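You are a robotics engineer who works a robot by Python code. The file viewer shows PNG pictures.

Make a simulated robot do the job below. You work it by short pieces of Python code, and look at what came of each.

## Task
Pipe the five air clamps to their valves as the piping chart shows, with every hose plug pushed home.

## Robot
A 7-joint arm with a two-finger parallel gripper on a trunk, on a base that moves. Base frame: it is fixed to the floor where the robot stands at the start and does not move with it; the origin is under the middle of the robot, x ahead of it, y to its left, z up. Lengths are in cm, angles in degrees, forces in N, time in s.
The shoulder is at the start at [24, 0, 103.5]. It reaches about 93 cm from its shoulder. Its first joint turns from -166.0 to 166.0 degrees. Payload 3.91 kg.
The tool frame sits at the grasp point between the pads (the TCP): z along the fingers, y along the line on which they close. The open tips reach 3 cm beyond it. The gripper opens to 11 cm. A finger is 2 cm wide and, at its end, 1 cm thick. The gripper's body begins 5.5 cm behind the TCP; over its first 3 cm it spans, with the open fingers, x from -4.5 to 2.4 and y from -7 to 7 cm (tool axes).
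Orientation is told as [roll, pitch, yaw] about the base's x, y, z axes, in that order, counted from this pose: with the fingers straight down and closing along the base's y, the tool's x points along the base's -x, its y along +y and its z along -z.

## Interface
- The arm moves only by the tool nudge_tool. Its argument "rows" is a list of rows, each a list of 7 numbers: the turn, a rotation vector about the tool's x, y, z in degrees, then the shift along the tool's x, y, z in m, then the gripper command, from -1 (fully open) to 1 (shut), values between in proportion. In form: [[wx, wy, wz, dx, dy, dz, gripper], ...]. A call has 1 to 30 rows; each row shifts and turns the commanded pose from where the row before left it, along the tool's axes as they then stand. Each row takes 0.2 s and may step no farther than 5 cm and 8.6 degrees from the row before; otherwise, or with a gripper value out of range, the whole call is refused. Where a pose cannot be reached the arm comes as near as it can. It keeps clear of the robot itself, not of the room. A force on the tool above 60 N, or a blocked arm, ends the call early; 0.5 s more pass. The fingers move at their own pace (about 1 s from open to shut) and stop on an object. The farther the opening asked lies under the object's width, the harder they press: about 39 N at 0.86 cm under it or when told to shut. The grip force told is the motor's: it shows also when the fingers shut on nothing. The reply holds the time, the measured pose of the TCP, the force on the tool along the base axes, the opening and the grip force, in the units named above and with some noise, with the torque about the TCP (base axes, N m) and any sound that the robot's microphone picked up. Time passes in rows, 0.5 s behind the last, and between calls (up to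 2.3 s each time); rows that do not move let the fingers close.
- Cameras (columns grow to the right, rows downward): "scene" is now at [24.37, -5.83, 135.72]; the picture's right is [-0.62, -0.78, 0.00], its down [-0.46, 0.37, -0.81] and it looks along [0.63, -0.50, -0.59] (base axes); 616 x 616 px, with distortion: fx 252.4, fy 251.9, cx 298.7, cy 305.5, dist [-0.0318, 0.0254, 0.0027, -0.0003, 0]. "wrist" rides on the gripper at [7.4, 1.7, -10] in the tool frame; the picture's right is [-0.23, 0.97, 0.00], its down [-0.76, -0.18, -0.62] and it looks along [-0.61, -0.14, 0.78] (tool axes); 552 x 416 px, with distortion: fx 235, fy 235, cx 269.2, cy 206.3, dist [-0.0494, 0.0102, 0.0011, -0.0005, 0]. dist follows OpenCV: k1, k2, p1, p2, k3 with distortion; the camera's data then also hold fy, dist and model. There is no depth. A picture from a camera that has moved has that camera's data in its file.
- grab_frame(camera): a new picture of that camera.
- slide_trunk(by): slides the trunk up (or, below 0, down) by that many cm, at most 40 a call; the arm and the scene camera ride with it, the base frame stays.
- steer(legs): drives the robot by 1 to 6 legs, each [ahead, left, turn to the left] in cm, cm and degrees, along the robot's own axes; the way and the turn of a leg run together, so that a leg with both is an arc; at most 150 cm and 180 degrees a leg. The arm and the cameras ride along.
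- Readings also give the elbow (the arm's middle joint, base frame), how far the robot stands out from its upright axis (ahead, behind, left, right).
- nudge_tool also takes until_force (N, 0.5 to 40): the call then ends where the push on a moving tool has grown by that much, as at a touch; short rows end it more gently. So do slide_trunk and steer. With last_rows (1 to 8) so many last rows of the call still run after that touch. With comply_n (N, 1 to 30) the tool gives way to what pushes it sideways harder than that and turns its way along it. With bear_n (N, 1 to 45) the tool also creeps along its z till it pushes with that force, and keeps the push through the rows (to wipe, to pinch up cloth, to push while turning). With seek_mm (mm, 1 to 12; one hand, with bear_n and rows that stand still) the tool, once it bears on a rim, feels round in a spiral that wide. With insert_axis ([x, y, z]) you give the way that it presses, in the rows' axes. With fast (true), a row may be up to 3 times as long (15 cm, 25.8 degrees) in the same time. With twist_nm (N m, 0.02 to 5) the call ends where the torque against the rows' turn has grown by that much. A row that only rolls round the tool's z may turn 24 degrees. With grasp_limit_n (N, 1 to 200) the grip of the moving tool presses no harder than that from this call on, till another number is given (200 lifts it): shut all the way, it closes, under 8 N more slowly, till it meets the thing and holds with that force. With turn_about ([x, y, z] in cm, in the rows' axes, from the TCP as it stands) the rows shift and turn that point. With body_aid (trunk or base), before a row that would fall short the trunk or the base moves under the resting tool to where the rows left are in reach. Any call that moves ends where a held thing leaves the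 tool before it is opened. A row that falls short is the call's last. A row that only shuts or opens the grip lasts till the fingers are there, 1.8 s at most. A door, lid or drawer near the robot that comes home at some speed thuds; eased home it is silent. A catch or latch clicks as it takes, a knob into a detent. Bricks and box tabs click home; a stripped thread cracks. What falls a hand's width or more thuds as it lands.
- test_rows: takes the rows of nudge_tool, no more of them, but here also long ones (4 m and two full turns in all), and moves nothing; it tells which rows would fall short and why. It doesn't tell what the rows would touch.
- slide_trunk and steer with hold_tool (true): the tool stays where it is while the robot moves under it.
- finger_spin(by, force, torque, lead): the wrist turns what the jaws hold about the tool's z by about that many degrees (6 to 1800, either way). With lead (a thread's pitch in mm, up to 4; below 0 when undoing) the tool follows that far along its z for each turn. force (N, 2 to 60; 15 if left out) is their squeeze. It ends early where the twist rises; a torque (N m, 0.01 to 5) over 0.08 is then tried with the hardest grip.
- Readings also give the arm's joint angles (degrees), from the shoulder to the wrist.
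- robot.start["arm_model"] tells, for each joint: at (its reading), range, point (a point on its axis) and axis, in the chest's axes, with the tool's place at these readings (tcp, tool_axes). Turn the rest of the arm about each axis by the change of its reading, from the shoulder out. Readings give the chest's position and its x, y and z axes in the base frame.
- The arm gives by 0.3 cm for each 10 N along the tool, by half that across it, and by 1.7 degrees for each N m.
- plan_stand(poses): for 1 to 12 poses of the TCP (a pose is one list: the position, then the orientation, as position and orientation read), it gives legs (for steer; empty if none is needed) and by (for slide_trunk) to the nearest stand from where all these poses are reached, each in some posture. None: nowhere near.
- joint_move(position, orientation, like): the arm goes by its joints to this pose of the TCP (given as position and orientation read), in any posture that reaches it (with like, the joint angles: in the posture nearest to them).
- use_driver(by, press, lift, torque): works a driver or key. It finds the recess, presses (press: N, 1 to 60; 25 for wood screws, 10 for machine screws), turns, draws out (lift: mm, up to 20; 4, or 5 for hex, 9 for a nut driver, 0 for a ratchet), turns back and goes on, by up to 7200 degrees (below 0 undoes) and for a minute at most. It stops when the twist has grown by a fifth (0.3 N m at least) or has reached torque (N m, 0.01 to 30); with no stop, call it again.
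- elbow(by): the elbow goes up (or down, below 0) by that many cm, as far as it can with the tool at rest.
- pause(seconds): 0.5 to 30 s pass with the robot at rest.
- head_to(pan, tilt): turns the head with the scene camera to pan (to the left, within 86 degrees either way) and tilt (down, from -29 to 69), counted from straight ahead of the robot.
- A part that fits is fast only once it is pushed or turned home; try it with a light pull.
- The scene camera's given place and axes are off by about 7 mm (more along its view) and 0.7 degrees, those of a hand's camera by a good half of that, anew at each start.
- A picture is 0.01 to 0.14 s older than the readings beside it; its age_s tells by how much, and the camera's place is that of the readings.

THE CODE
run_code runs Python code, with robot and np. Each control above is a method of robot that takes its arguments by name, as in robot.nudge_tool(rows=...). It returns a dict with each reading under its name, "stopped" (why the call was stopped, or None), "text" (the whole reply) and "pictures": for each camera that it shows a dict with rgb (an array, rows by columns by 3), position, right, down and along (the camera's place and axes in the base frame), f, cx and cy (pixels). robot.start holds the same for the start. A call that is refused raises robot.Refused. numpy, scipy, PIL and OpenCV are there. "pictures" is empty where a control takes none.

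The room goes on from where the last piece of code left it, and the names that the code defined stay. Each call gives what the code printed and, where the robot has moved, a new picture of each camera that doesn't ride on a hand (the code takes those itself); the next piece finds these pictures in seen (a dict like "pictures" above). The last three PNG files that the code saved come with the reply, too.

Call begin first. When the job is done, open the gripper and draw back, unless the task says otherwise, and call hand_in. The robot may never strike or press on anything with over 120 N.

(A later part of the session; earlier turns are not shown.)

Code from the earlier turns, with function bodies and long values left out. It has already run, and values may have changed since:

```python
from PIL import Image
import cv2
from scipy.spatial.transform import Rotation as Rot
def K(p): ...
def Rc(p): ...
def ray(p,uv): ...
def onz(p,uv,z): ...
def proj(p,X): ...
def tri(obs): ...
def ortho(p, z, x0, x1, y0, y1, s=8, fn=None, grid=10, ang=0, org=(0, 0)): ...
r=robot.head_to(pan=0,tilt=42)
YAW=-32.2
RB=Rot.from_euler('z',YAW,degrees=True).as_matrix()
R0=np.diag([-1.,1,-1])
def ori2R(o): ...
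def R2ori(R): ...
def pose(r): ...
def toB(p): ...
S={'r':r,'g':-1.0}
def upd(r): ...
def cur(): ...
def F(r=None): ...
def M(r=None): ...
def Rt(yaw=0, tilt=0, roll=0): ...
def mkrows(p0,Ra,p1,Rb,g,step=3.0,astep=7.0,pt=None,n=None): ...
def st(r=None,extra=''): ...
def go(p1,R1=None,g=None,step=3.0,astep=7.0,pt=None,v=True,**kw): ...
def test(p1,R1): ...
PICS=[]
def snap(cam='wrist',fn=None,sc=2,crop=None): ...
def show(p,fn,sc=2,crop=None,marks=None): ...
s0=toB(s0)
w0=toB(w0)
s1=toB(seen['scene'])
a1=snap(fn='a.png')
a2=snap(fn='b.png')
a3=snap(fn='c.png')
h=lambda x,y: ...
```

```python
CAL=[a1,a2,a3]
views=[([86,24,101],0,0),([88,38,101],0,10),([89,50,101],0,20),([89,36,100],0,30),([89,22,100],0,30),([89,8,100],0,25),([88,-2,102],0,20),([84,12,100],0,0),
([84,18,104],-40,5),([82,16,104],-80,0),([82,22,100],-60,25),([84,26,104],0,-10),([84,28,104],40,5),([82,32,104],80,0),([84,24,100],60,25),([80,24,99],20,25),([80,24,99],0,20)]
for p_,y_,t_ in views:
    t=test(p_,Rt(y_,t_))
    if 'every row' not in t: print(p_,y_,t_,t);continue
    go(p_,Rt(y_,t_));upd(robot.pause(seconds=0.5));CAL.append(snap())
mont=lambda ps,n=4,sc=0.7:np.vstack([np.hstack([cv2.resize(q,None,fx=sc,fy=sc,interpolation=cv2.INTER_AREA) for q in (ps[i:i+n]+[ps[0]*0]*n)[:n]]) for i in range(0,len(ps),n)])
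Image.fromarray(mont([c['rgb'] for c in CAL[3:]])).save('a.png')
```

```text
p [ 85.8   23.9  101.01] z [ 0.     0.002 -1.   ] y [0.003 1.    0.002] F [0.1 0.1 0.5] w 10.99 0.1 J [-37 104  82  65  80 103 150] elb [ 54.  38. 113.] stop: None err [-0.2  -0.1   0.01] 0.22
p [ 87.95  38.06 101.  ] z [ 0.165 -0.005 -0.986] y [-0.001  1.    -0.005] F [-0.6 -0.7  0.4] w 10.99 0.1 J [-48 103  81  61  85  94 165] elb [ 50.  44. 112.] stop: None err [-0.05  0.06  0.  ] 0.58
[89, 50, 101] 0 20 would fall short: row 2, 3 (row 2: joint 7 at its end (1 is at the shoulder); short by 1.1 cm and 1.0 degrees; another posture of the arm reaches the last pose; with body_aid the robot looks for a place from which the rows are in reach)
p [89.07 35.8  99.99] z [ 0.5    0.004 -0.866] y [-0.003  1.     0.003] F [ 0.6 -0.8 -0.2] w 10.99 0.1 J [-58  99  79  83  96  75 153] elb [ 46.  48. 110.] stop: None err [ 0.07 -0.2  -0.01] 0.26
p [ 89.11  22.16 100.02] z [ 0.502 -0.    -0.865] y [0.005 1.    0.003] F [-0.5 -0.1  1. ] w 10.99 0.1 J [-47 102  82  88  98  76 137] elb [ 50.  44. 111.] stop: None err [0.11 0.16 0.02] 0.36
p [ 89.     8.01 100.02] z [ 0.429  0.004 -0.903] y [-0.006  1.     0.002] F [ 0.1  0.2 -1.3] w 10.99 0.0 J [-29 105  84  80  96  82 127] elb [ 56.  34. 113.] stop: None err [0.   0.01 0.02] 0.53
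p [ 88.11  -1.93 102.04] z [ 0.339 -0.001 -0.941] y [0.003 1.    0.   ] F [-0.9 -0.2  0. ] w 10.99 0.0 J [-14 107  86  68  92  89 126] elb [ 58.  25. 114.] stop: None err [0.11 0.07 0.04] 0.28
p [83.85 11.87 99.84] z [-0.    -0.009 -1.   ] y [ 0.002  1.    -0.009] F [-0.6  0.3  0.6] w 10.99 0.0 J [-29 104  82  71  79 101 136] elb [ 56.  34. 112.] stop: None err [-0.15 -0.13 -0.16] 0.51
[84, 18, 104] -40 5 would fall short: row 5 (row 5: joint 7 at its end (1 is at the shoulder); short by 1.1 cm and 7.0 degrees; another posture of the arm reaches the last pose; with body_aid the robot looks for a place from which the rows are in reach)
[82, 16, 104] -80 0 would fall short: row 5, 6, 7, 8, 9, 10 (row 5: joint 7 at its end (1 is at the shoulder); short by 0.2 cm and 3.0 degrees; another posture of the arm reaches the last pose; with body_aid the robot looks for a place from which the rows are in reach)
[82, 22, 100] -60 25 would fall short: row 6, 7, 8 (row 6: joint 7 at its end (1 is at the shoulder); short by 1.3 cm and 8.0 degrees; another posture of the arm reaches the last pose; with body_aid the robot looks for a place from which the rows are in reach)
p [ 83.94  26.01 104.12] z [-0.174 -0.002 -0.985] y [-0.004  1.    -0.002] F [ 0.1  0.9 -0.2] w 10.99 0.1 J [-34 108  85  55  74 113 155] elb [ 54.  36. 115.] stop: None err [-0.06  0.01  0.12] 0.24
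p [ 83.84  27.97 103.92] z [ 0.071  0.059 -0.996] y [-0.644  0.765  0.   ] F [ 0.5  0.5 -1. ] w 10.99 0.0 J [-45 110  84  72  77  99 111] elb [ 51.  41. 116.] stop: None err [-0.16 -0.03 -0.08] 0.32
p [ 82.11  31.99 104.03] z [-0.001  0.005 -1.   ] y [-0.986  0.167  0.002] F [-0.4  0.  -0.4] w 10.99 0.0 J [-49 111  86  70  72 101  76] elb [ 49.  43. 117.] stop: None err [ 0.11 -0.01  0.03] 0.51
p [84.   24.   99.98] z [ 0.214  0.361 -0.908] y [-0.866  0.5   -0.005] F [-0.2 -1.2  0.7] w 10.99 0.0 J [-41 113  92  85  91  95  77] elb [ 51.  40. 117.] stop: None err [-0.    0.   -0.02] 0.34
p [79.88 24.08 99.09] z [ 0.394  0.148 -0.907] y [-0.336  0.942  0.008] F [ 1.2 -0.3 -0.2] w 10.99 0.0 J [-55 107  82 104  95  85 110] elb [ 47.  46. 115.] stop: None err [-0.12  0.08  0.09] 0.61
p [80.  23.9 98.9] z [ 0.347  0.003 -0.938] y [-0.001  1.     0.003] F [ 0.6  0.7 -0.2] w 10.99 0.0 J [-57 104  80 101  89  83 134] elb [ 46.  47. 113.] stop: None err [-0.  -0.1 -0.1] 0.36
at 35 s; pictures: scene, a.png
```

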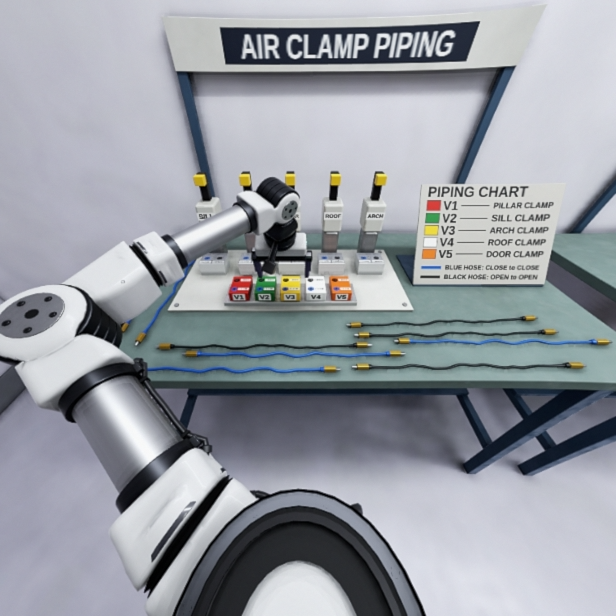

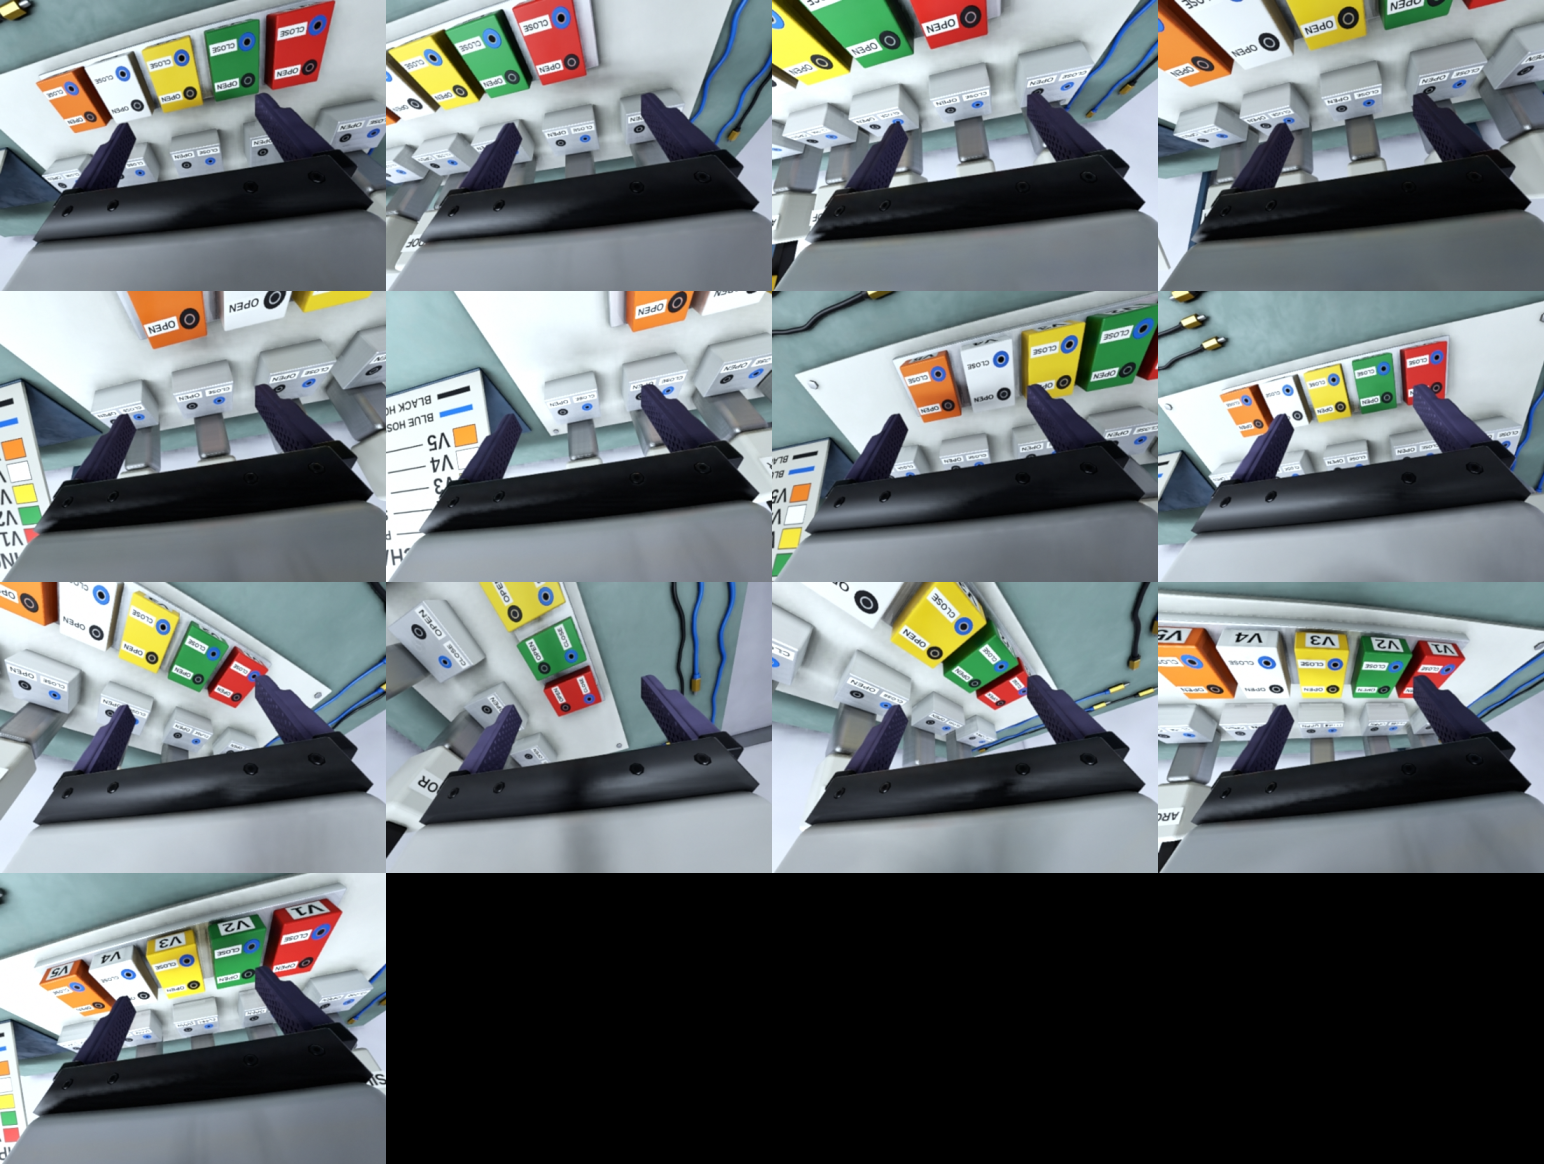

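```python
from scipy.optimize import least_squares
from scipy import ndimage as ndi
PORT={}
for i in range(5):
    PORT[f'V{i+1}b']=np.array([81.85,38.55-7.2*i,90.7]);PORT[f'V{i+1}k']=np.array([86.05,38.55-7.2*i,90.7])
    PORT[f'C{i+1}b']=np.array([99.4,51.7-13.4*i,89.9]);PORT[f'C{i+1}k']=np.array([99.4,47.4-13.4*i,89.9])
def findport(p,X,rng=0.8,blue=True,dbg=False):
    s=20;H=rng+1.0
    uv=proj(p,X);c=(X-p['position'])@Rc(p)
    if c[2]<3 or not(8<uv[0]<p['rgb'].shape[1]-8 and 8<uv[1]<p['rgb'].shape[0]-8):return None
    o=ortho(p,X[2],X[0]-H,X[0]+H,X[1]-H,X[1]+H,s,grid=0).astype('f4')
    n=20;yy,xx=np.mgrid[-n:n+1,-n:n+1];rr=np.hypot(xx,yy)/s
    # radial template: dark core, grey rim, coloured ring, surround
    g=o.mean(2) if not blue else o[...,2]-0.5*(o[...,0]+o[...,1])
    if blue: T=((rr>0.42)&(rr<0.85)).astype('f4')
    else: T=((rr>0.85)*1.0+0.5*((rr>0.28)&(rr<0.42))).astype('f4')
    T=cv2.GaussianBlur(T.astype('f4'),(0,0),1.5)
    m=cv2.matchTemplate(g,T,cv2.TM_CCOEFF_NORMED,mask=(rr<1.0).astype('f4'))
    m=np.nan_to_num(m,nan=-1,posinf=-1,neginf=-1)
    i,j=np.unravel_index(m.argmax(),m.shape)
    if min(i,j)<1 or i>=m.shape[0]-1 or j>=m.shape[1]-1:return None
    di=.5*(m[i-1,j]-m[i+1,j])/(m[i-1,j]-2*m[i,j]+m[i+1,j]);dj=.5*(m[i,j-1]-m[i,j+1])/(m[i,j-1]-2*m[i,j]+m[i,j+1])
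    Y=np.array([X[0]+H-(i+di+n)/s,X[1]+H-(j+dj+n)/s,X[2]])
    return proj(p,Y),m[i,j],Y,o.astype('u1')
OBS=[]
for ci,c in enumerate(CAL):
    l=[]
    for k,X in PORT.items():
        f=findport(c,X,blue=k[-1]=='b')
        if f and f[1]>0.8: OBS.append((ci,k,f[0],f[1]));l.append(f'{k}:{f[1]:.2f}')
    print(ci,' '.join(l))
# camera in tool frame from the pictures
for c in CAL[:6]:
    p_,R_=c['tool'];print(R_.T@(c['position']-p_),(R_.T@Rc(c)).T.ravel())
```

```text
0 V3k:0.93 V4b:0.81 V4k:0.92 V5k:0.92
1 V1b:0.95 C1b:0.85 V2b:0.96 C2k:0.90 V3b:0.87 V3k:0.90 C3b:0.91 C3k:0.95 V4b:0.97 V4k:0.95 C4b:0.88 C4k:0.95 V5b:0.90
2 V1b:0.95 C1k:0.92 V2b:0.96 V3b:0.89 V3k:0.91 C3b:0.83 C3k:0.94 V4b:0.97 V4k:0.93 C4k:0.93 V5b:0.89 V5k:0.90 C5k:0.87
3 V1b:0.95 C1b:0.86 C1k:0.89 V2b:0.96 C2k:0.88 V3b:0.92 V3k:0.87 C3b:0.91 C3k:0.90 V4b:0.97 V4k:0.94 C4b:0.91 V5b:0.93 V5k:0.84 C5k:0.93
4 V1b:0.96 V2b:0.95 V3b:0.91 V3k:0.82 V4k:0.89
5 C1b:0.84 C2b:0.89 V3k:0.84
6 C1k:0.86 C2b:0.86 V3k:0.84 C3b:0.89 C3k:0.90 V4k:0.91 C4b:0.86 C4k:0.86 V5k:0.81 C5k:0.87
7 C2k:0.81 C3b:0.85 C4b:0.88 C4k:0.88 C5b:0.88
8 C3b:0.84 C3k:0.89 C4b:0.88 C5b:0.93 C5k:0.92
9 V2b:0.95 C2b:0.86 V3b:0.91 V3k:0.88 V4b:0.97 V4k:0.95 V5b:0.95 V5k:0.81
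10 V1b:0.96 V2b:0.97 V3b:0.91 V3k:0.87 V4b:0.97 V4k:0.93 V5b:0.90 V5k:0.87
11 V1b:0.85 V2b:0.97 C2b:0.88 C2k:0.95 V3b:0.92 V3k:0.86 V4b:0.97 V4k:0.89 C4b:0.91 C4k:0.90
12 V1b:0.95 V2b:0.98 V3b:0.92 V3k:0.83 C3b:0.92
13 V1k:0.80 C1k:0.85 V2b:0.97 C2k:0.88 V3b:0.91 V3k:0.86 C3b:0.87 V4k:0.87
14 V1b:0.90 V2b:0.96 C2k:0.90 V3b:0.89 V3k:0.88 C3k:0.89 V4b:0.96 V4k:0.93 C4k:0.87 V5b:0.92 V5k:0.84
15 V1b:0.95 V2b:0.97 C2k:0.84 V3b:0.89 V3k:0.89 C3k:0.85 V4b:0.96 V4k:0.92 V5b:0.85 V5k:0.86
[  7.485   1.761 -10.127] [-0.227  0.974 -0.001 -0.762 -0.178 -0.623 -0.607 -0.141  0.782]
[  7.442   1.918 -10.097] [-0.228  0.974  0.002 -0.762 -0.177 -0.623 -0.606 -0.143  0.782]
[  7.404   1.729 -10.109] [-0.228  0.974  0.    -0.761 -0.177 -0.624 -0.608 -0.142  0.781]
[ 7.311  1.656 -9.99 ] [-0.226  0.974 -0.002 -0.762 -0.178 -0.622 -0.606 -0.139  0.783]
[  7.286   1.472 -10.02 ] [-0.228  0.974  0.002 -0.761 -0.177 -0.624 -0.607 -0.144  0.782]
[ 7.354  1.662 -9.982] [-0.226  0.974  0.    -0.761 -0.177 -0.624 -0.607 -0.141  0.782]
at 35 s; pictures: none, as the robot has not moved
```

```python
names=list(PORT)
def corr(p,x):
    q=dict(p);R=Rc(p);q['position']=p['position']+R@x[:3];R2=R@Rot.from_rotvec(np.radians(x[3:6])).as_matrix()
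    q['right'],q['down'],q['along']=R2.T;return q
def res(x):
    cs=[corr(c,x[:6]) for c in CAL];P=x[6:].reshape(-1,3)
    r=[proj(cs[ci],P[names.index(k)])-uv for ci,k,uv,_ in OBS]
    return np.r_[np.concatenate(r),x[:3]/0.4*.3,x[3:6]/0.4*.3,(P-np.array([PORT[k] for k in names])).ravel()*0.05]
x0=np.r_[np.zeros(6),np.array([PORT[k] for k in names]).ravel()]
sol=least_squares(res,x0,loss='soft_l1',f_scale=0.5)
rr=sol.fun[:2*len(OBS)].reshape(-1,2)
print(sol.x[:6],'rms',np.sqrt((rr**2).mean()),np.median(abs(rr)))
print('sd',np.sqrt(np.diag(np.linalg.inv(sol.jac.T@sol.jac)))[:9]*0.3)
for k,P in zip(names,sol.x[6:].reshape(-1,3)):print(k,P,sum(o[1]==k for o in OBS))
for ci in range(len(CAL)):
    m=np.array([o[0]==ci for o in OBS]);print(ci,rr[m].mean(0),rr[m].std(0))
```

```text
[ 0.033  0.028  0.26  -0.609 -0.376  0.145] rms 0.5768975392873574 0.2562121318309565
sd [0.02  0.024 0.014 0.039 0.041 0.026 0.02  0.029 0.039]
V1b [82.409 38.2   90.741] 9
V1k [86.635 38.322 90.727] 1
C1b [99.01  50.288 90.773] 3
C1k [99.252 46.269 90.653] 4
V2b [82.388 31.045 90.69 ] 11
V2k [86.05 31.35 90.7 ] 0
C2b [99.157 37.372 90.624] 4
C2k [99.165 33.259 90.669] 7
V3b [82.322 23.87  90.731] 11
V3k [86.494 23.841 90.755] 14
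C3b [99.132 24.459 90.614] 8
C3k [99.123 20.232 90.612] 7
V4b [82.326 16.669 90.605] 9
V4k [86.429 16.711 90.784] 12
C4b [98.991 11.422 90.662] 6
C4k [98.899  7.269 90.71 ] 6
V5b [82.262  9.461 90.625] 7
V5k [86.471  9.453 90.645] 8
C5b [98.855 -1.528 90.726] 2
C5k [98.821 -5.695 90.732] 4
0 [-0.302 -0.16 ] [0.189 0.109]
1 [-0.701  0.454] [0.393 0.365]
2 [-0.578  0.036] [0.343 0.09 ]
3 [0.116 0.098] [0.156 0.271]
4 [ 1.801 -0.309] [0.238 0.115]
5 [0.182 0.791] [0.178 0.599]
6 [0.255 0.067] [0.574 0.289]
7 [ 0.041 -0.031] [0.255 0.121]
8 [ 0.112 -0.083] [0.203 0.047]
9 [ 1.029 -0.312] [1.004 0.317]
10 [-0.594 -0.074] [0.14  0.258]
11 [ 0.412 -0.046] [0.307 0.168]
12 [0.045 0.202] [0.124 0.168]
13 [-0.724 -0.401] [0.34  0.253]
14 [ 0.646 -0.037] [0.36  0.356]
15 [-0.265  0.059] [0.244 0.286]
at 35 s; pictures: none, as the robot has not moved
```

```python
CX=sol.x[:6].copy()
AM=robot.start['arm_model']
def fk(q,chest=None,axes=None):
    R=np.eye(3);t=np.zeros(3);pts=[]
    for i in range(7):
        a=np.array(AM['axis'][i]);a/=np.linalg.norm(a);p=np.array(AM['point'][i])
        pts.append(R@p+t)
        Ri=Rot.from_rotvec(a*np.radians(q[i]-AM['at'][i])).as_matrix()
        t=t+R@(p-Ri@p);R=R@Ri
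    P=R@np.array(AM['tcp'])+t;RT=R@np.array(AM['tool_axes']).T
    if chest is not None:
        P=chest+axes@P;RT=axes@RT;pts=[chest+axes@x for x in pts]
    return P,RT,np.array(pts)
def chest(r=None):
    r=r or S['r'];return RB.T@np.array(r['chest position']),RB.T@np.array(r['chest axes']).T
for i in range(8):
    r=upd(robot.pause(seconds=0.5));c=snap();p_,R_=cur()
    f=findport(corr(c,CX),sol.x[6:].reshape(-1,3)[names.index('V3b')])
    print(p_,r['orientation'],c['position'],c['along'],fk(r['joint angles'],*chest())[0],chest()[0],f[0],r['joint angles'])
```

```text
[79.973 23.902 98.91 ] [0.1, -20.3, -32.1] [ 69.657  25.666 105.79 ] [ 0.841 -0.138 -0.522] [79.995 23.875 99.011] [ 13.915  20.108 103.54 ] [266.44  125.072] [-56.6, 103.9, 79.7, 101.0, 89.1, 83.2, 133.5]
[79.973 23.902 98.91 ] [0.1, -20.3, -32.1] [ 69.657  25.666 105.79 ] [ 0.841 -0.138 -0.522] [79.995 23.875 99.011] [ 13.915  20.108 103.54 ] [266.422 125.094] [-56.6, 103.9, 79.7, 101.0, 89.1, 83.2, 133.5]
[79.973 23.902 98.91 ] [0.1, -20.3, -32.1] [ 69.657  25.666 105.79 ] [ 0.841 -0.138 -0.522] [79.995 23.875 99.011] [ 13.915  20.108 103.54 ] [266.429 125.086] [-56.6, 103.9, 79.7, 101.0, 89.1, 83.2, 133.5]
[79.973 23.902 98.91 ] [0.1, -20.3, -32.1] [ 69.657  25.666 105.79 ] [ 0.841 -0.138 -0.522] [79.995 23.875 99.011] [ 13.915  20.108 103.54 ] [266.43  125.092] [-56.6, 103.9, 79.7, 101.0, 89.1, 83.2, 133.5]
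[79.973 23.902 98.91 ] [0.1, -20.3, -32.1] [ 69.657  25.666 105.79 ] [ 0.841 -0.138 -0.522] [79.995 23.875 99.011] [ 13.915  20.108 103.54 ] [266.443 125.086] [-56.6, 103.9, 79.7, 101.0, 89.1, 83.2, 133.5]
[79.973 23.902 98.91 ] [0.1, -20.3, -32.1] [ 69.657  25.666 105.79 ] [ 0.841 -0.138 -0.522] [79.995 23.875 99.011] [ 13.915  20.108 103.54 ] [266.432 125.099] [-56.6, 103.9, 79.7, 101.0, 89.1, 83.2, 133.5]
[79.973 23.902 98.91 ] [0.1, -20.3, -32.1] [ 69.657  25.666 105.79 ] [ 0.841 -0.138 -0.522] [79.995 23.875 99.011] [ 13.915  20.108 103.54 ] [266.439 125.102] [-56.6, 103.9, 79.7, 101.0, 89.1, 83.2, 133.5]
[79.973 23.902 98.91 ] [0.1, -20.3, -32.1] [ 69.657  25.666 105.79 ] [ 0.841 -0.138 -0.522] [79.995 23.875 99.011] [ 13.915  20.108 103.54 ] [266.43  125.086] [-56.6, 103.9, 79.7, 101.0, 89.1, 83.2, 133.5]
at 39 s; pictures: scene
```

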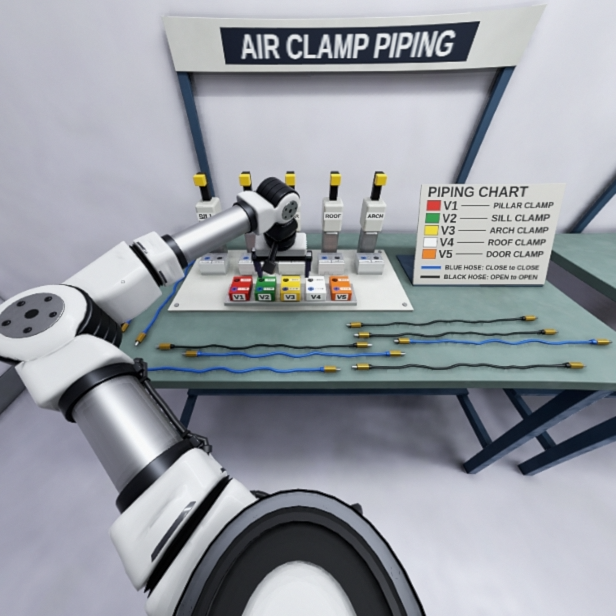

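```python
def ports_from(y):
    u0,v0,th,zv,dv,du,uc,vc,dc,dk,zc=y
    c_,s_=np.cos(np.radians(th)),np.sin(np.radians(th));P={}
    f=lambda a,b,z:np.array([u0+c_*a-s_*b,v0+s_*a+c_*b,z])
    for i in range(5):
        P[f'V{i+1}b']=f(0,-(i-2)*dv,zv);P[f'V{i+1}k']=f(du,-(i-2)*dv,zv)
        P[f'C{i+1}b']=f(uc,vc-(i-2)*dc,zc);P[f'C{i+1}k']=f(uc,vc-(i-2)*dc-dk,zc)
    return P
def res2(x):
    P=ports_from(x[6:17]);D=x[17:].reshape(-1,6)
    cs=[corr(corr(c,x[:6]),d) for c,d in zip(CAL,D)]
    r=[(proj(cs[ci],P[k])-uv)/0.15 for ci,k,uv,_ in OBS]
    return np.r_[np.concatenate(r),x[:6]/0.4,(D/np.array([.07]*3+[.1]*3)).ravel()]
x0=np.r_[CX,82.33,23.87,-.3,90.7,7.2,4.2,16.8,.5,13,4.2,90.7,np.zeros(6*len(CAL))]
sol2=least_squares(res2,x0,loss='soft_l1',f_scale=1.5)
print(sol2.x[:6],sol2.x[6:17],np.median(abs(sol2.fun[:2*len(OBS)]))*.15)
print(np.sqrt(np.diag(np.linalg.inv(sol2.jac.T@sol2.jac)))[:17])
print(sol2.x[17:].reshape(-1,6).std(0))
CX=sol2.x[:6].copy();PORT=ports_from(sol2.x[6:17])
for k in PORT:print(k,PORT[k])
LIM=np.array(AM['range'])
def ik(p,R,q0,ch=None,w=0.02):
    ch=ch or chest()
    def f(q):
        P,RT,_=fk(q,*ch)
        return np.r_[P-p,Rot.from_matrix(R.T@RT).as_rotvec()*30,w*(q-q0)*0.1]
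    s=least_squares(f,np.clip(q0,LIM[:,0]+1,LIM[:,1]-1),bounds=(LIM[:,0],LIM[:,1]),max_nfev=60)
    return s.x,np.linalg.norm(s.fun[:6])
seeds={'left':[-50,105,80,90,85,85,135],'leftflip':[-50,105,80,90,-95,-85,-45],'right':[50,105,-80,90,-85,85,135],'rightflip':[50,105,-80,90,95,-85,-45]}
for n,q0 in seeds.items():
    print(n)
    for nm,p_,R_ in [('ins C3',[97.5,22,94],Rt(0,40)),('ins V3',[81,24,94],Rt(0,40)),('pick+90',[62,12,88],Rt(90,-50)),('pick0',[66,25,88],Rt(0,-50)),('pick-45',[66,30,88],Rt(-45,-50)),('pick-90',[62,30,88],Rt(-90,-50))]:
        q,e=ik(np.array(p_),R_,np.array(q0,float));print('  ',nm,q.round(),round(e,2))
```

```text
[ 0.005  0.165  0.216 -0.364 -0.268  0.128] [82.32  23.875 -0.328 90.744  7.187  4.191 16.67   0.684 12.981  4.19  90.743] 0.033496138006753995
[0.051 0.08  0.071 0.065 0.073 0.06  0.049 0.05  0.088 0.1   0.015 0.01  0.038 0.007 0.028 0.011 0.101]
[0.058 0.025 0.063 0.037 0.037 0.044]
V1b [82.402 38.249 90.744]
V1k [86.592 38.225 90.744]
C1b [99.141 50.426 90.743]
C1k [99.117 46.236 90.743]
V2b [82.361 31.062 90.744]
V2k [86.551 31.038 90.744]
C2b [99.067 37.445 90.743]
C2k [99.043 33.255 90.743]
V3b [82.32  23.875 90.744]
V3k [86.51  23.851 90.744]
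C3b [98.993 24.464 90.743]
C3k [98.969 20.274 90.743]
V4b [82.279 16.689 90.744]
V4k [86.469 16.665 90.744]
C4b [98.919 11.483 90.743]
C4k [98.895  7.293 90.743]
V5b [82.238  9.502 90.744]
V5k [86.428  9.478 90.744]
C5b [98.844 -1.498 90.743]
C5k [98.821 -5.688 90.743]
left
   ins C3 [-40.  97.  90.  77. 109.  61. 137.] 0.0
   ins V3 [-63.  96.  84. 115. 116.  70. 122.] 0.0
   pick+90 [-73.  97.  98. 126.  47.  45.  59.] 0.0
   pick0 [-45. 102. 107.  85.  46. 115. 142.] 0.0
   pick-45 [-43. 110. 112. 100.  69. 115. 172.] 2.67
   pick-90 [-36. 124. 123. 135.  92.  99. 172.] 9.13
leftflip
   ins C3 [-40.  97.  90.  77. -71. -61. -43.] 0.0
   ins V3 [-63.  96.  84. 115. -64. -70. -58.] 0.0
   pick+90 [ -73.   97.   98.  126. -133.  -45. -121.] 0.0
   pick0 [ -45.  102.  107.   84. -134. -115.  -38.] 0.0
   pick-45 [ -41.  111.  114.   96. -111. -115.   -1.] 0.0
   pick-90 [ -49.  117.  109.  127.  -86. -107.   18.] 0.0
right
   ins C3 [  22.  124. -147.   67.  -16.   24.  172.] 8.04
   ins V3 [  53.  124. -122.  103.  -30.   10.  172.] 15.73
   pick+90 [  47.  114. -108.  126.  -93.  110.  164.] 0.0
   pick0 [  22.  124. -147.   82.  -16.   99.  172.] 14.18
   pick-45 [  37.  124. -147.  119.   40.   44.  172.] 20.76
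   pick-90 [ 69.  58. -77. 127. -79.  79. -37.] 0.0
rightflip
   ins C3 [ 36.  88. -78.  77.  59. -70.  42.] 0.0
   ins V3 [ 50.  79. -73. 115.  52. -90.  57.] 0.0
   pick+90 [  47.  114. -108.  126.   87. -110.  -16.] 0.0
   pick0 [  34.  106. -112.   84.  143. -107.   43.] 0.0
   pick-45 [  46.  107. -109.   96.  157.  -77.   74.] 0.0
   pick-90 [  63.  124. -115.  127.    1.   31.  -99.] 0.0
at 39 s; pictures: none, as the robot has not moved
```

```python
_snap=snap
def snap(cam='wrist',fn=None,sc=2,crop=None):
    p=toB(robot.grab_frame(camera=cam)['pictures'][cam])
    if cam=='wrist':p=corr(p,CX)
    p['tool']=cur();p['cam']=cam;PICS.append(p)
    if fn: show(p,fn,sc,crop)
    return p
CALc=[corr(corr(c,CX),d) for c,d in zip(CAL,sol2.x[17:].reshape(-1,6))]
go([76,22,112],Rt(0,20))
go([66,20,120],Rt(0,45))
q=np.array(S['r']['joint angles']);ql=q.copy();ql[4]-=180;ql[5]*=-1;ql[6]-=180
def jm(p,R,like=None):
    kw={} if like is None else dict(like=[float(x) for x in like])
    r=upd(robot.joint_move(position=[float(x) for x in RB@np.array(p,float)],orientation=[float(x) for x in R2ori(R)],**kw));st(r);return r
print(q,ql)
# swept TCP for the flip
print(np.array([fk(q+(ql-q)*t,*chest())[0] for t in np.linspace(0,1,9)]))
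snap(fn='a.png');
```

```text
p [ 75.9   22.22 112.2 ] z [ 0.34   0.002 -0.94 ] y [-0.002  1.     0.002] F [-0.1  0.1 -0.4] w 10.99 0.0 J [-57 113  67  97  78  94 134] elb [ 45.  45. 119.] stop: None err [-0.1   0.22  0.2 ] 0.19
p [ 66.2   19.9  119.91] z [ 0.711 -0.002 -0.703] y [ 0.001  1.    -0.002] F [0.2 0.6 0.2] w 10.99 0.1 J [-69 112  46 121  87  91 119] elb [ 38.  50. 119.] stop: None err [ 0.2  -0.1  -0.09] 0.33
[-69.4 111.8  46.1 121.4  87.2  90.8 118.9] [-69.4 111.8  46.1 121.4 -92.8 -90.8 -61.1]
[[ 66.149  19.932 119.931]
 [ 62.182   9.512 120.301]
 [ 57.355   2.252 125.901]
 [ 55.503  -0.118 134.482]
 [ 58.384   2.091 141.689]
 [ 64.537   6.982 143.523]
 [ 70.112  12.281 138.667]
 [ 71.178  16.591 129.302]
 [ 66.147  19.947 119.926]]
at 42 s; pictures: scene, a.png
```

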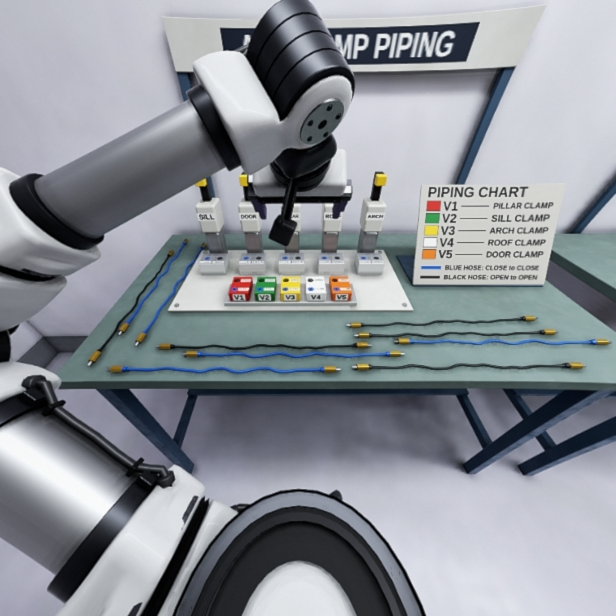

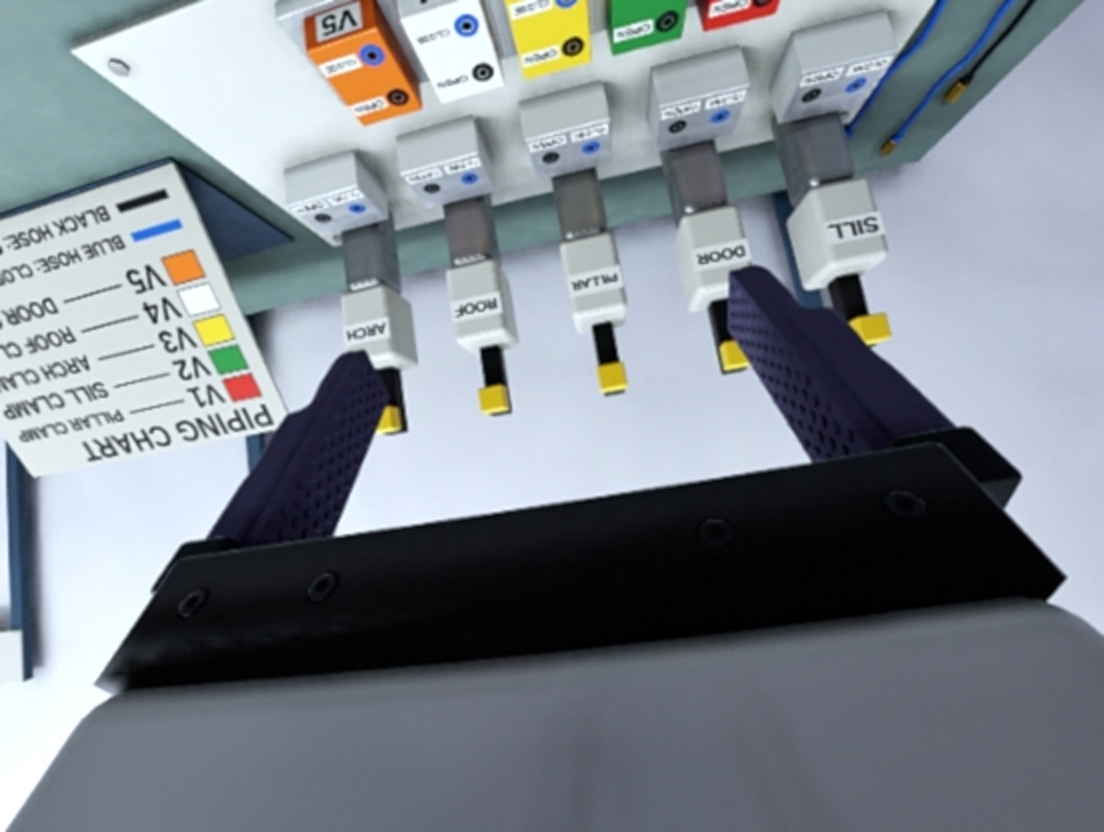

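```python
c_top=PICS[-1];s2=toB(seen['scene'])
try:
    jm([66,20,120],Rt(0,45),ql)
except robot.Refused as e: print(e)
```

```text
p [ 65.91  20.11 119.99] z [ 0.706 -0.002 -0.708] y [0.004 1.    0.001] F [-0.5 -0.5 -0.5] w 10.99 0.0 J [-73 115  47 121 -96 -86 -60] elb [ 35.  49. 121.] stop: None
at 47 s; pictures: scene
```

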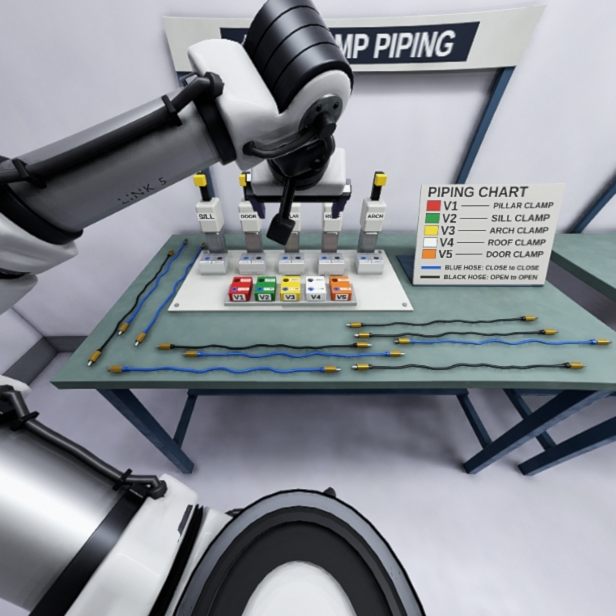

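```python
go([52,20,116],Rt(90,0),g=0.5)
upd(robot.pause(seconds=1));st()
sc=snap('scene');wc=snap(fn='b.png')
def toolplane(pic,y=0,s=30,fn='a.png',xr=(-10,14),zr=(-24,5)):
    p_,R_=pic['tool'];q=dict(pic)
    # fake frame: X=-z_tool, Y=x_tool, Z=-y.. 
    A=np.array([-R_[:,2],R_[:,0],np.cross(-R_[:,2],R_[:,0])]).T
    q['position']=A.T@(pic['position']-p_)
    for k in('right','down','along'):q[k]=A.T@pic[k]
    return ortho(q,-y,-zr[1],-zr[0],xr[0],xr[1],s,fn,grid=2)
toolplane(sc,0);
```

```text
p [ 52.01  19.8  116.09] z [ 0.003  0.002 -1.   ] y [-1.    -0.01  -0.003] F [ 0.8 -0.2 -1.1] w 2.78 0.1 J [ -72  117   46  118 -137 -109 -155] elb [ 36.  49. 122.] stop: None err [ 0.01 -0.2   0.09] 0.64
p [ 52.01  19.79 116.11] z [ 0.003  0.002 -1.   ] y [-1.    -0.007 -0.003] F [-0.4 -1.1  0.2] w 2.78 0.0 J [ -72  117   46  118 -137 -109 -155] elb [ 36.  49. 122.] stop: None
at 51 s; pictures: scene, b.png, a.png
```

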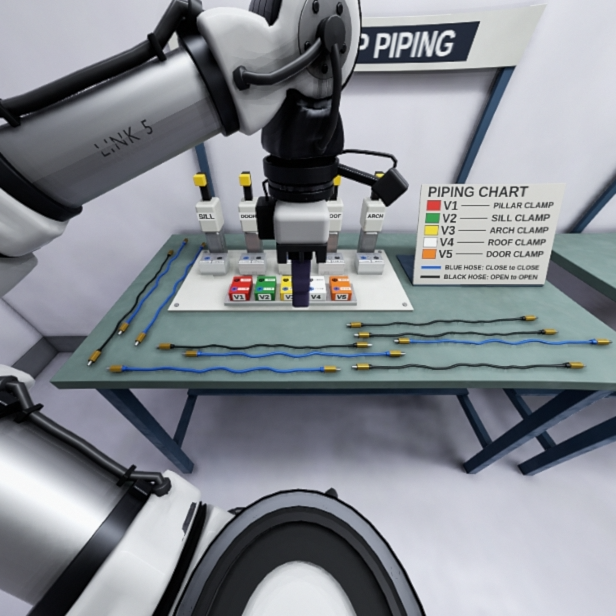

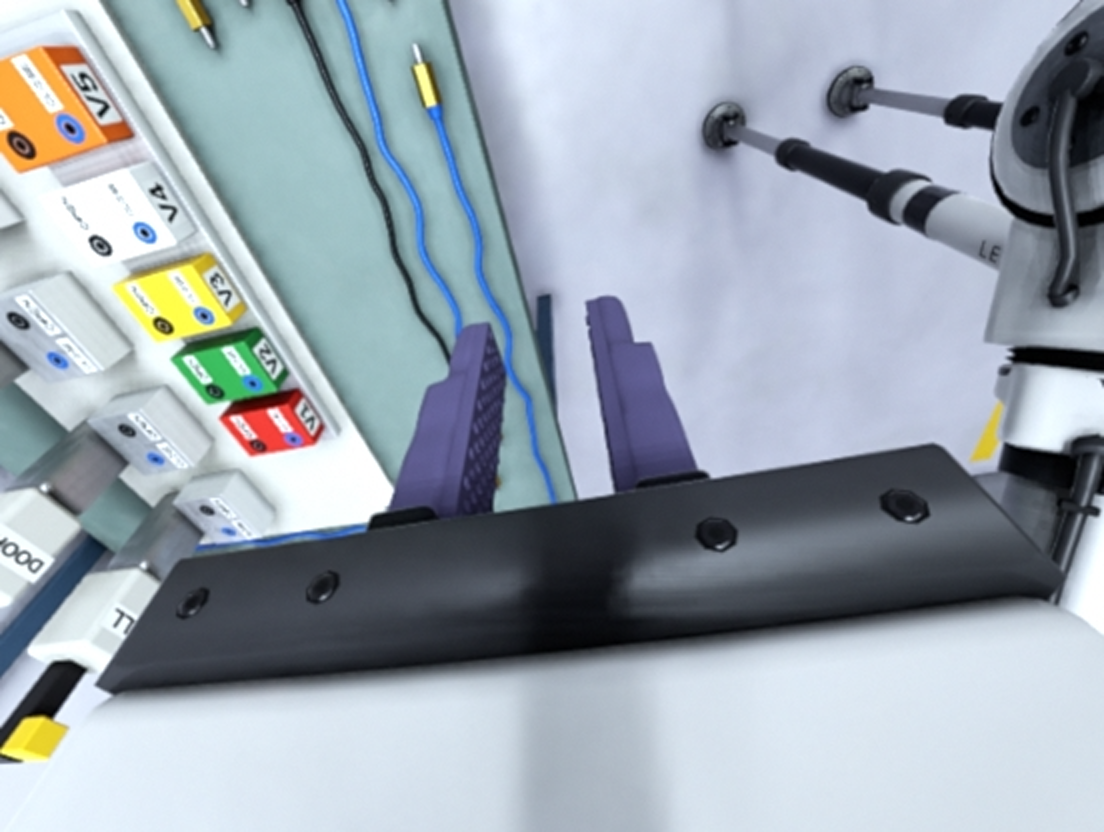

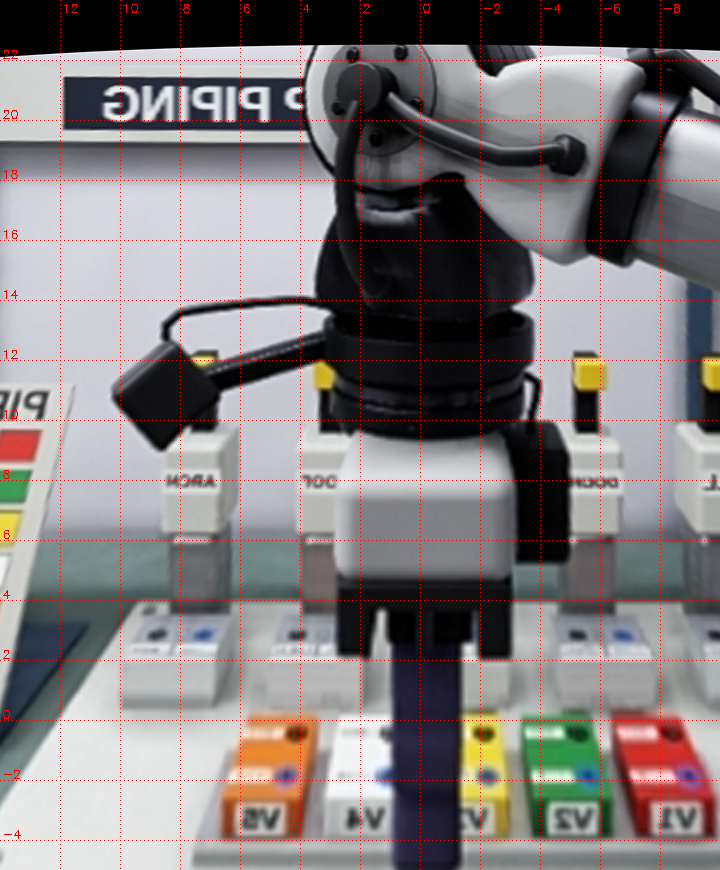

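```python
go([60,18,104],Rt(90,-20))
go([59,14,95],Rt(90,-30),g=-0.2);upd(robot.pause(seconds=0.5))
b1=snap(fn='a.png')
go([61,16,92.5],Rt(90,-45));upd(robot.pause(seconds=0.5))
b2=snap(fn='b.png')
go([59,17,92],Rt(90,0));upd(robot.pause(seconds=0.5))
b3=snap(fn='c.png')
```

```text
p [ 60.13  17.93 103.96] z [-0.002 -0.342 -0.94 ] y [-1.     0.005  0.   ] F [-0.5  0.5 -1.2] w 2.78 0.0 J [ -69   98   62  121 -123  -91 -150] elb [ 40.  52. 110.] stop: None err [ 0.13 -0.07 -0.04] 0.30
p [58.91 14.25 94.99] z [ 0.    -0.505 -0.863] y [-1.    -0.003  0.002] F [ 0.8  0.8 -0.8] w 6.59 0.0 J [ -70   85   73  131 -112  -79 -152] elb [ 39.  53. 103.] stop: None err [-0.09  0.25 -0.01] 0.35
p [60.92 15.86 92.39] z [-0.001 -0.708 -0.706] y [-1.    -0.001  0.001] F [-0.7  0.2  0.5] w 6.59 0.1 J [ -76   73   77  127 -113  -76 -140] elb [35. 53. 94.] stop: None err [-0.08 -0.14 -0.11] 0.13
p [59.1  16.93 91.97] z [ 0.003  0.002 -1.   ] y [-1.    -0.003 -0.003] F [ 0.3  0.5 -0.3] w 6.59 0.0 J [ -62  100   80  131 -104  -91 -160] elb [ 44.  49. 111.] stop: None err [ 0.1  -0.07 -0.03] 0.30
at 58 s; pictures: scene, a.png, b.png, c.png
```

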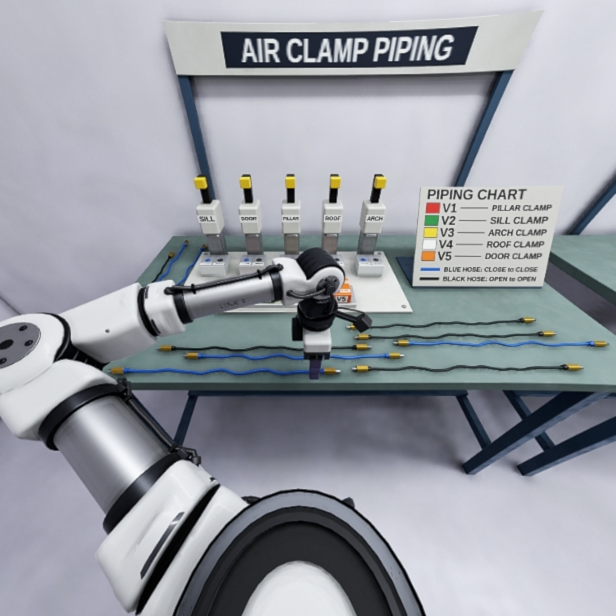

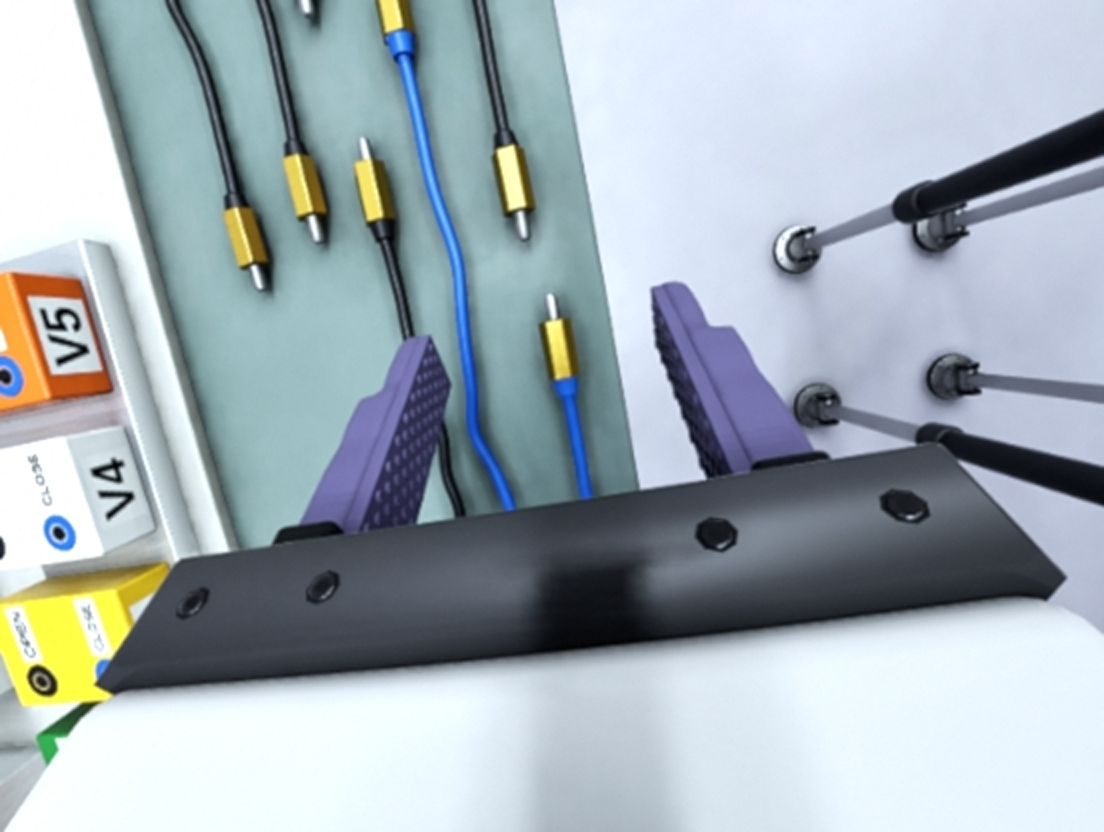

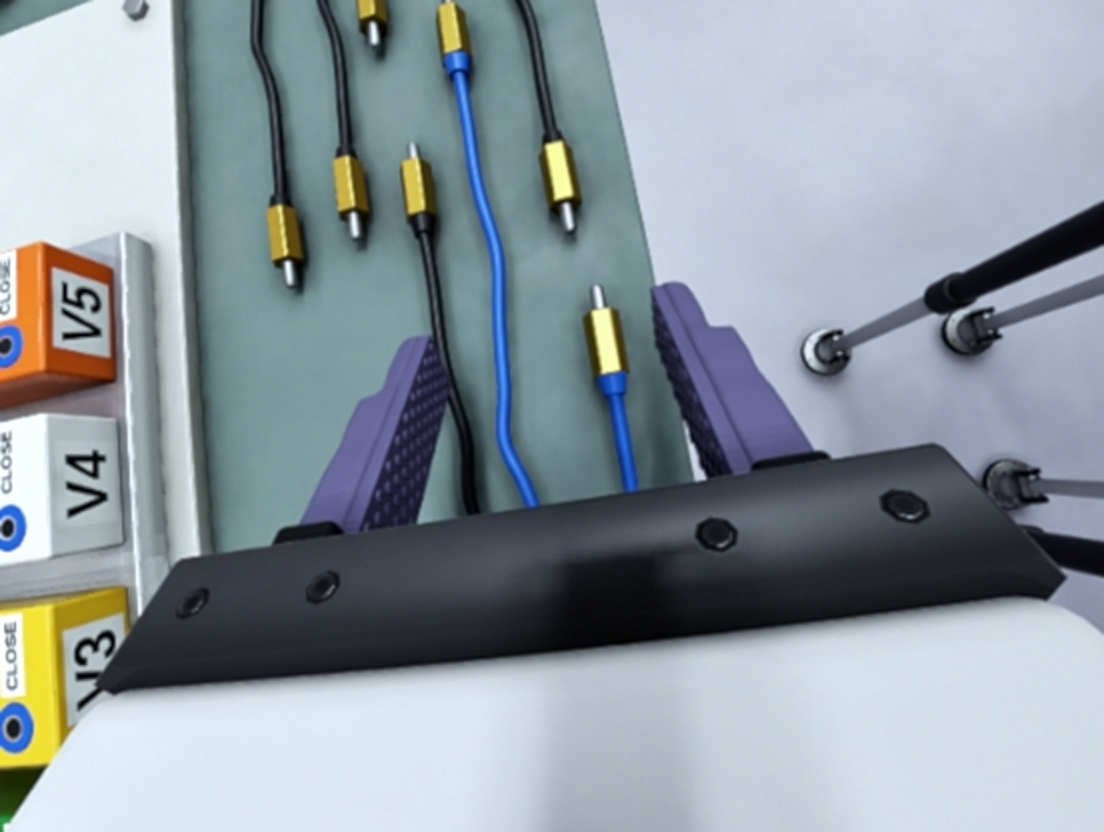

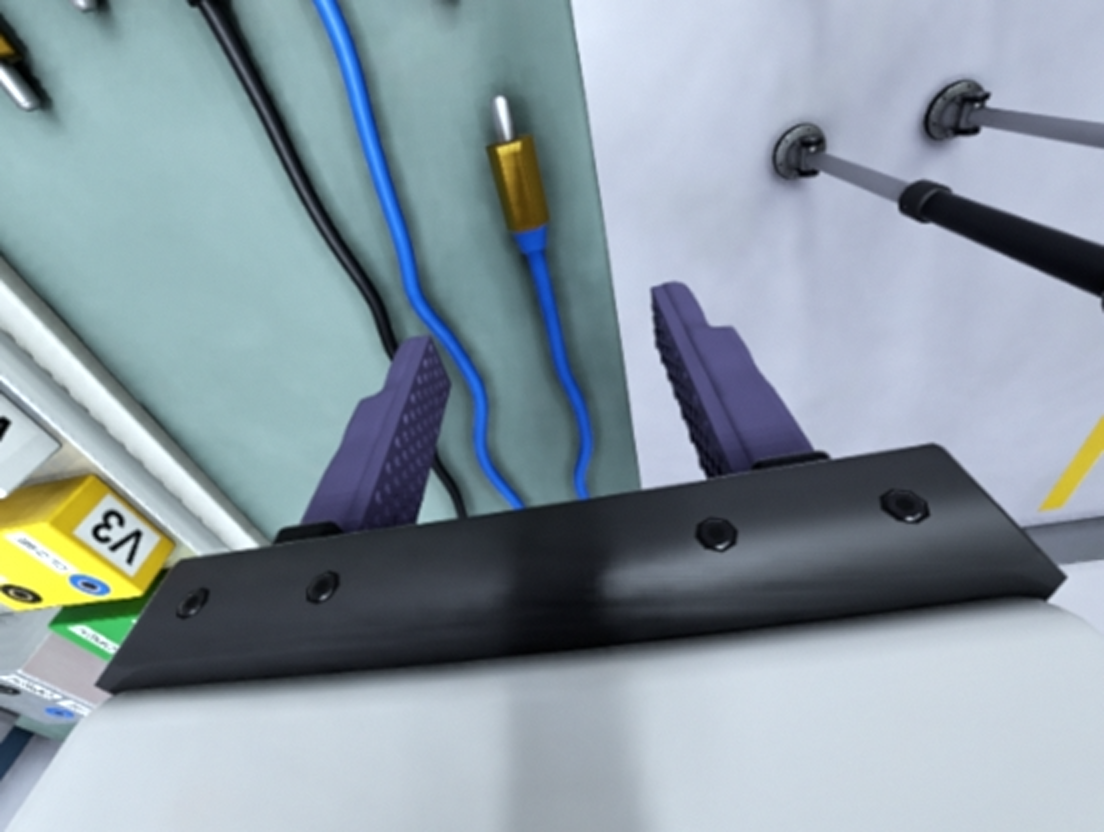

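```python
for n,o in dict(tip=[(b1,h(551,294)),(b2,h(597,285)),(b3,h(500,96))],tipK=[(b1,h(525,240)),(b2,h(570,234))],tipK2=[(b1,h(263,291)),(b2,h(293,289))]).items(): print(n,*tri(o))
o=[ortho(b,86.3,56,62,8,18,60,grid=1) for b in (b1,b2,b3)]
Image.fromarray(np.vstack(o)).save('a.png')
```

```text
tip [58.882 10.835 85.588] [array([ 0.1, -0.4]), array([0.2, 0.2]), array([-0.4,  0.5])]
tipK [59.598  8.263 85.375] [array([-0.,  0.]), array([-0.,  0.])]
tipK2 [72.805  7.641 85.411] [array([ 0.4, -0. ]), array([-0.4, -0. ])]
at 58 s; pictures: a.png
```

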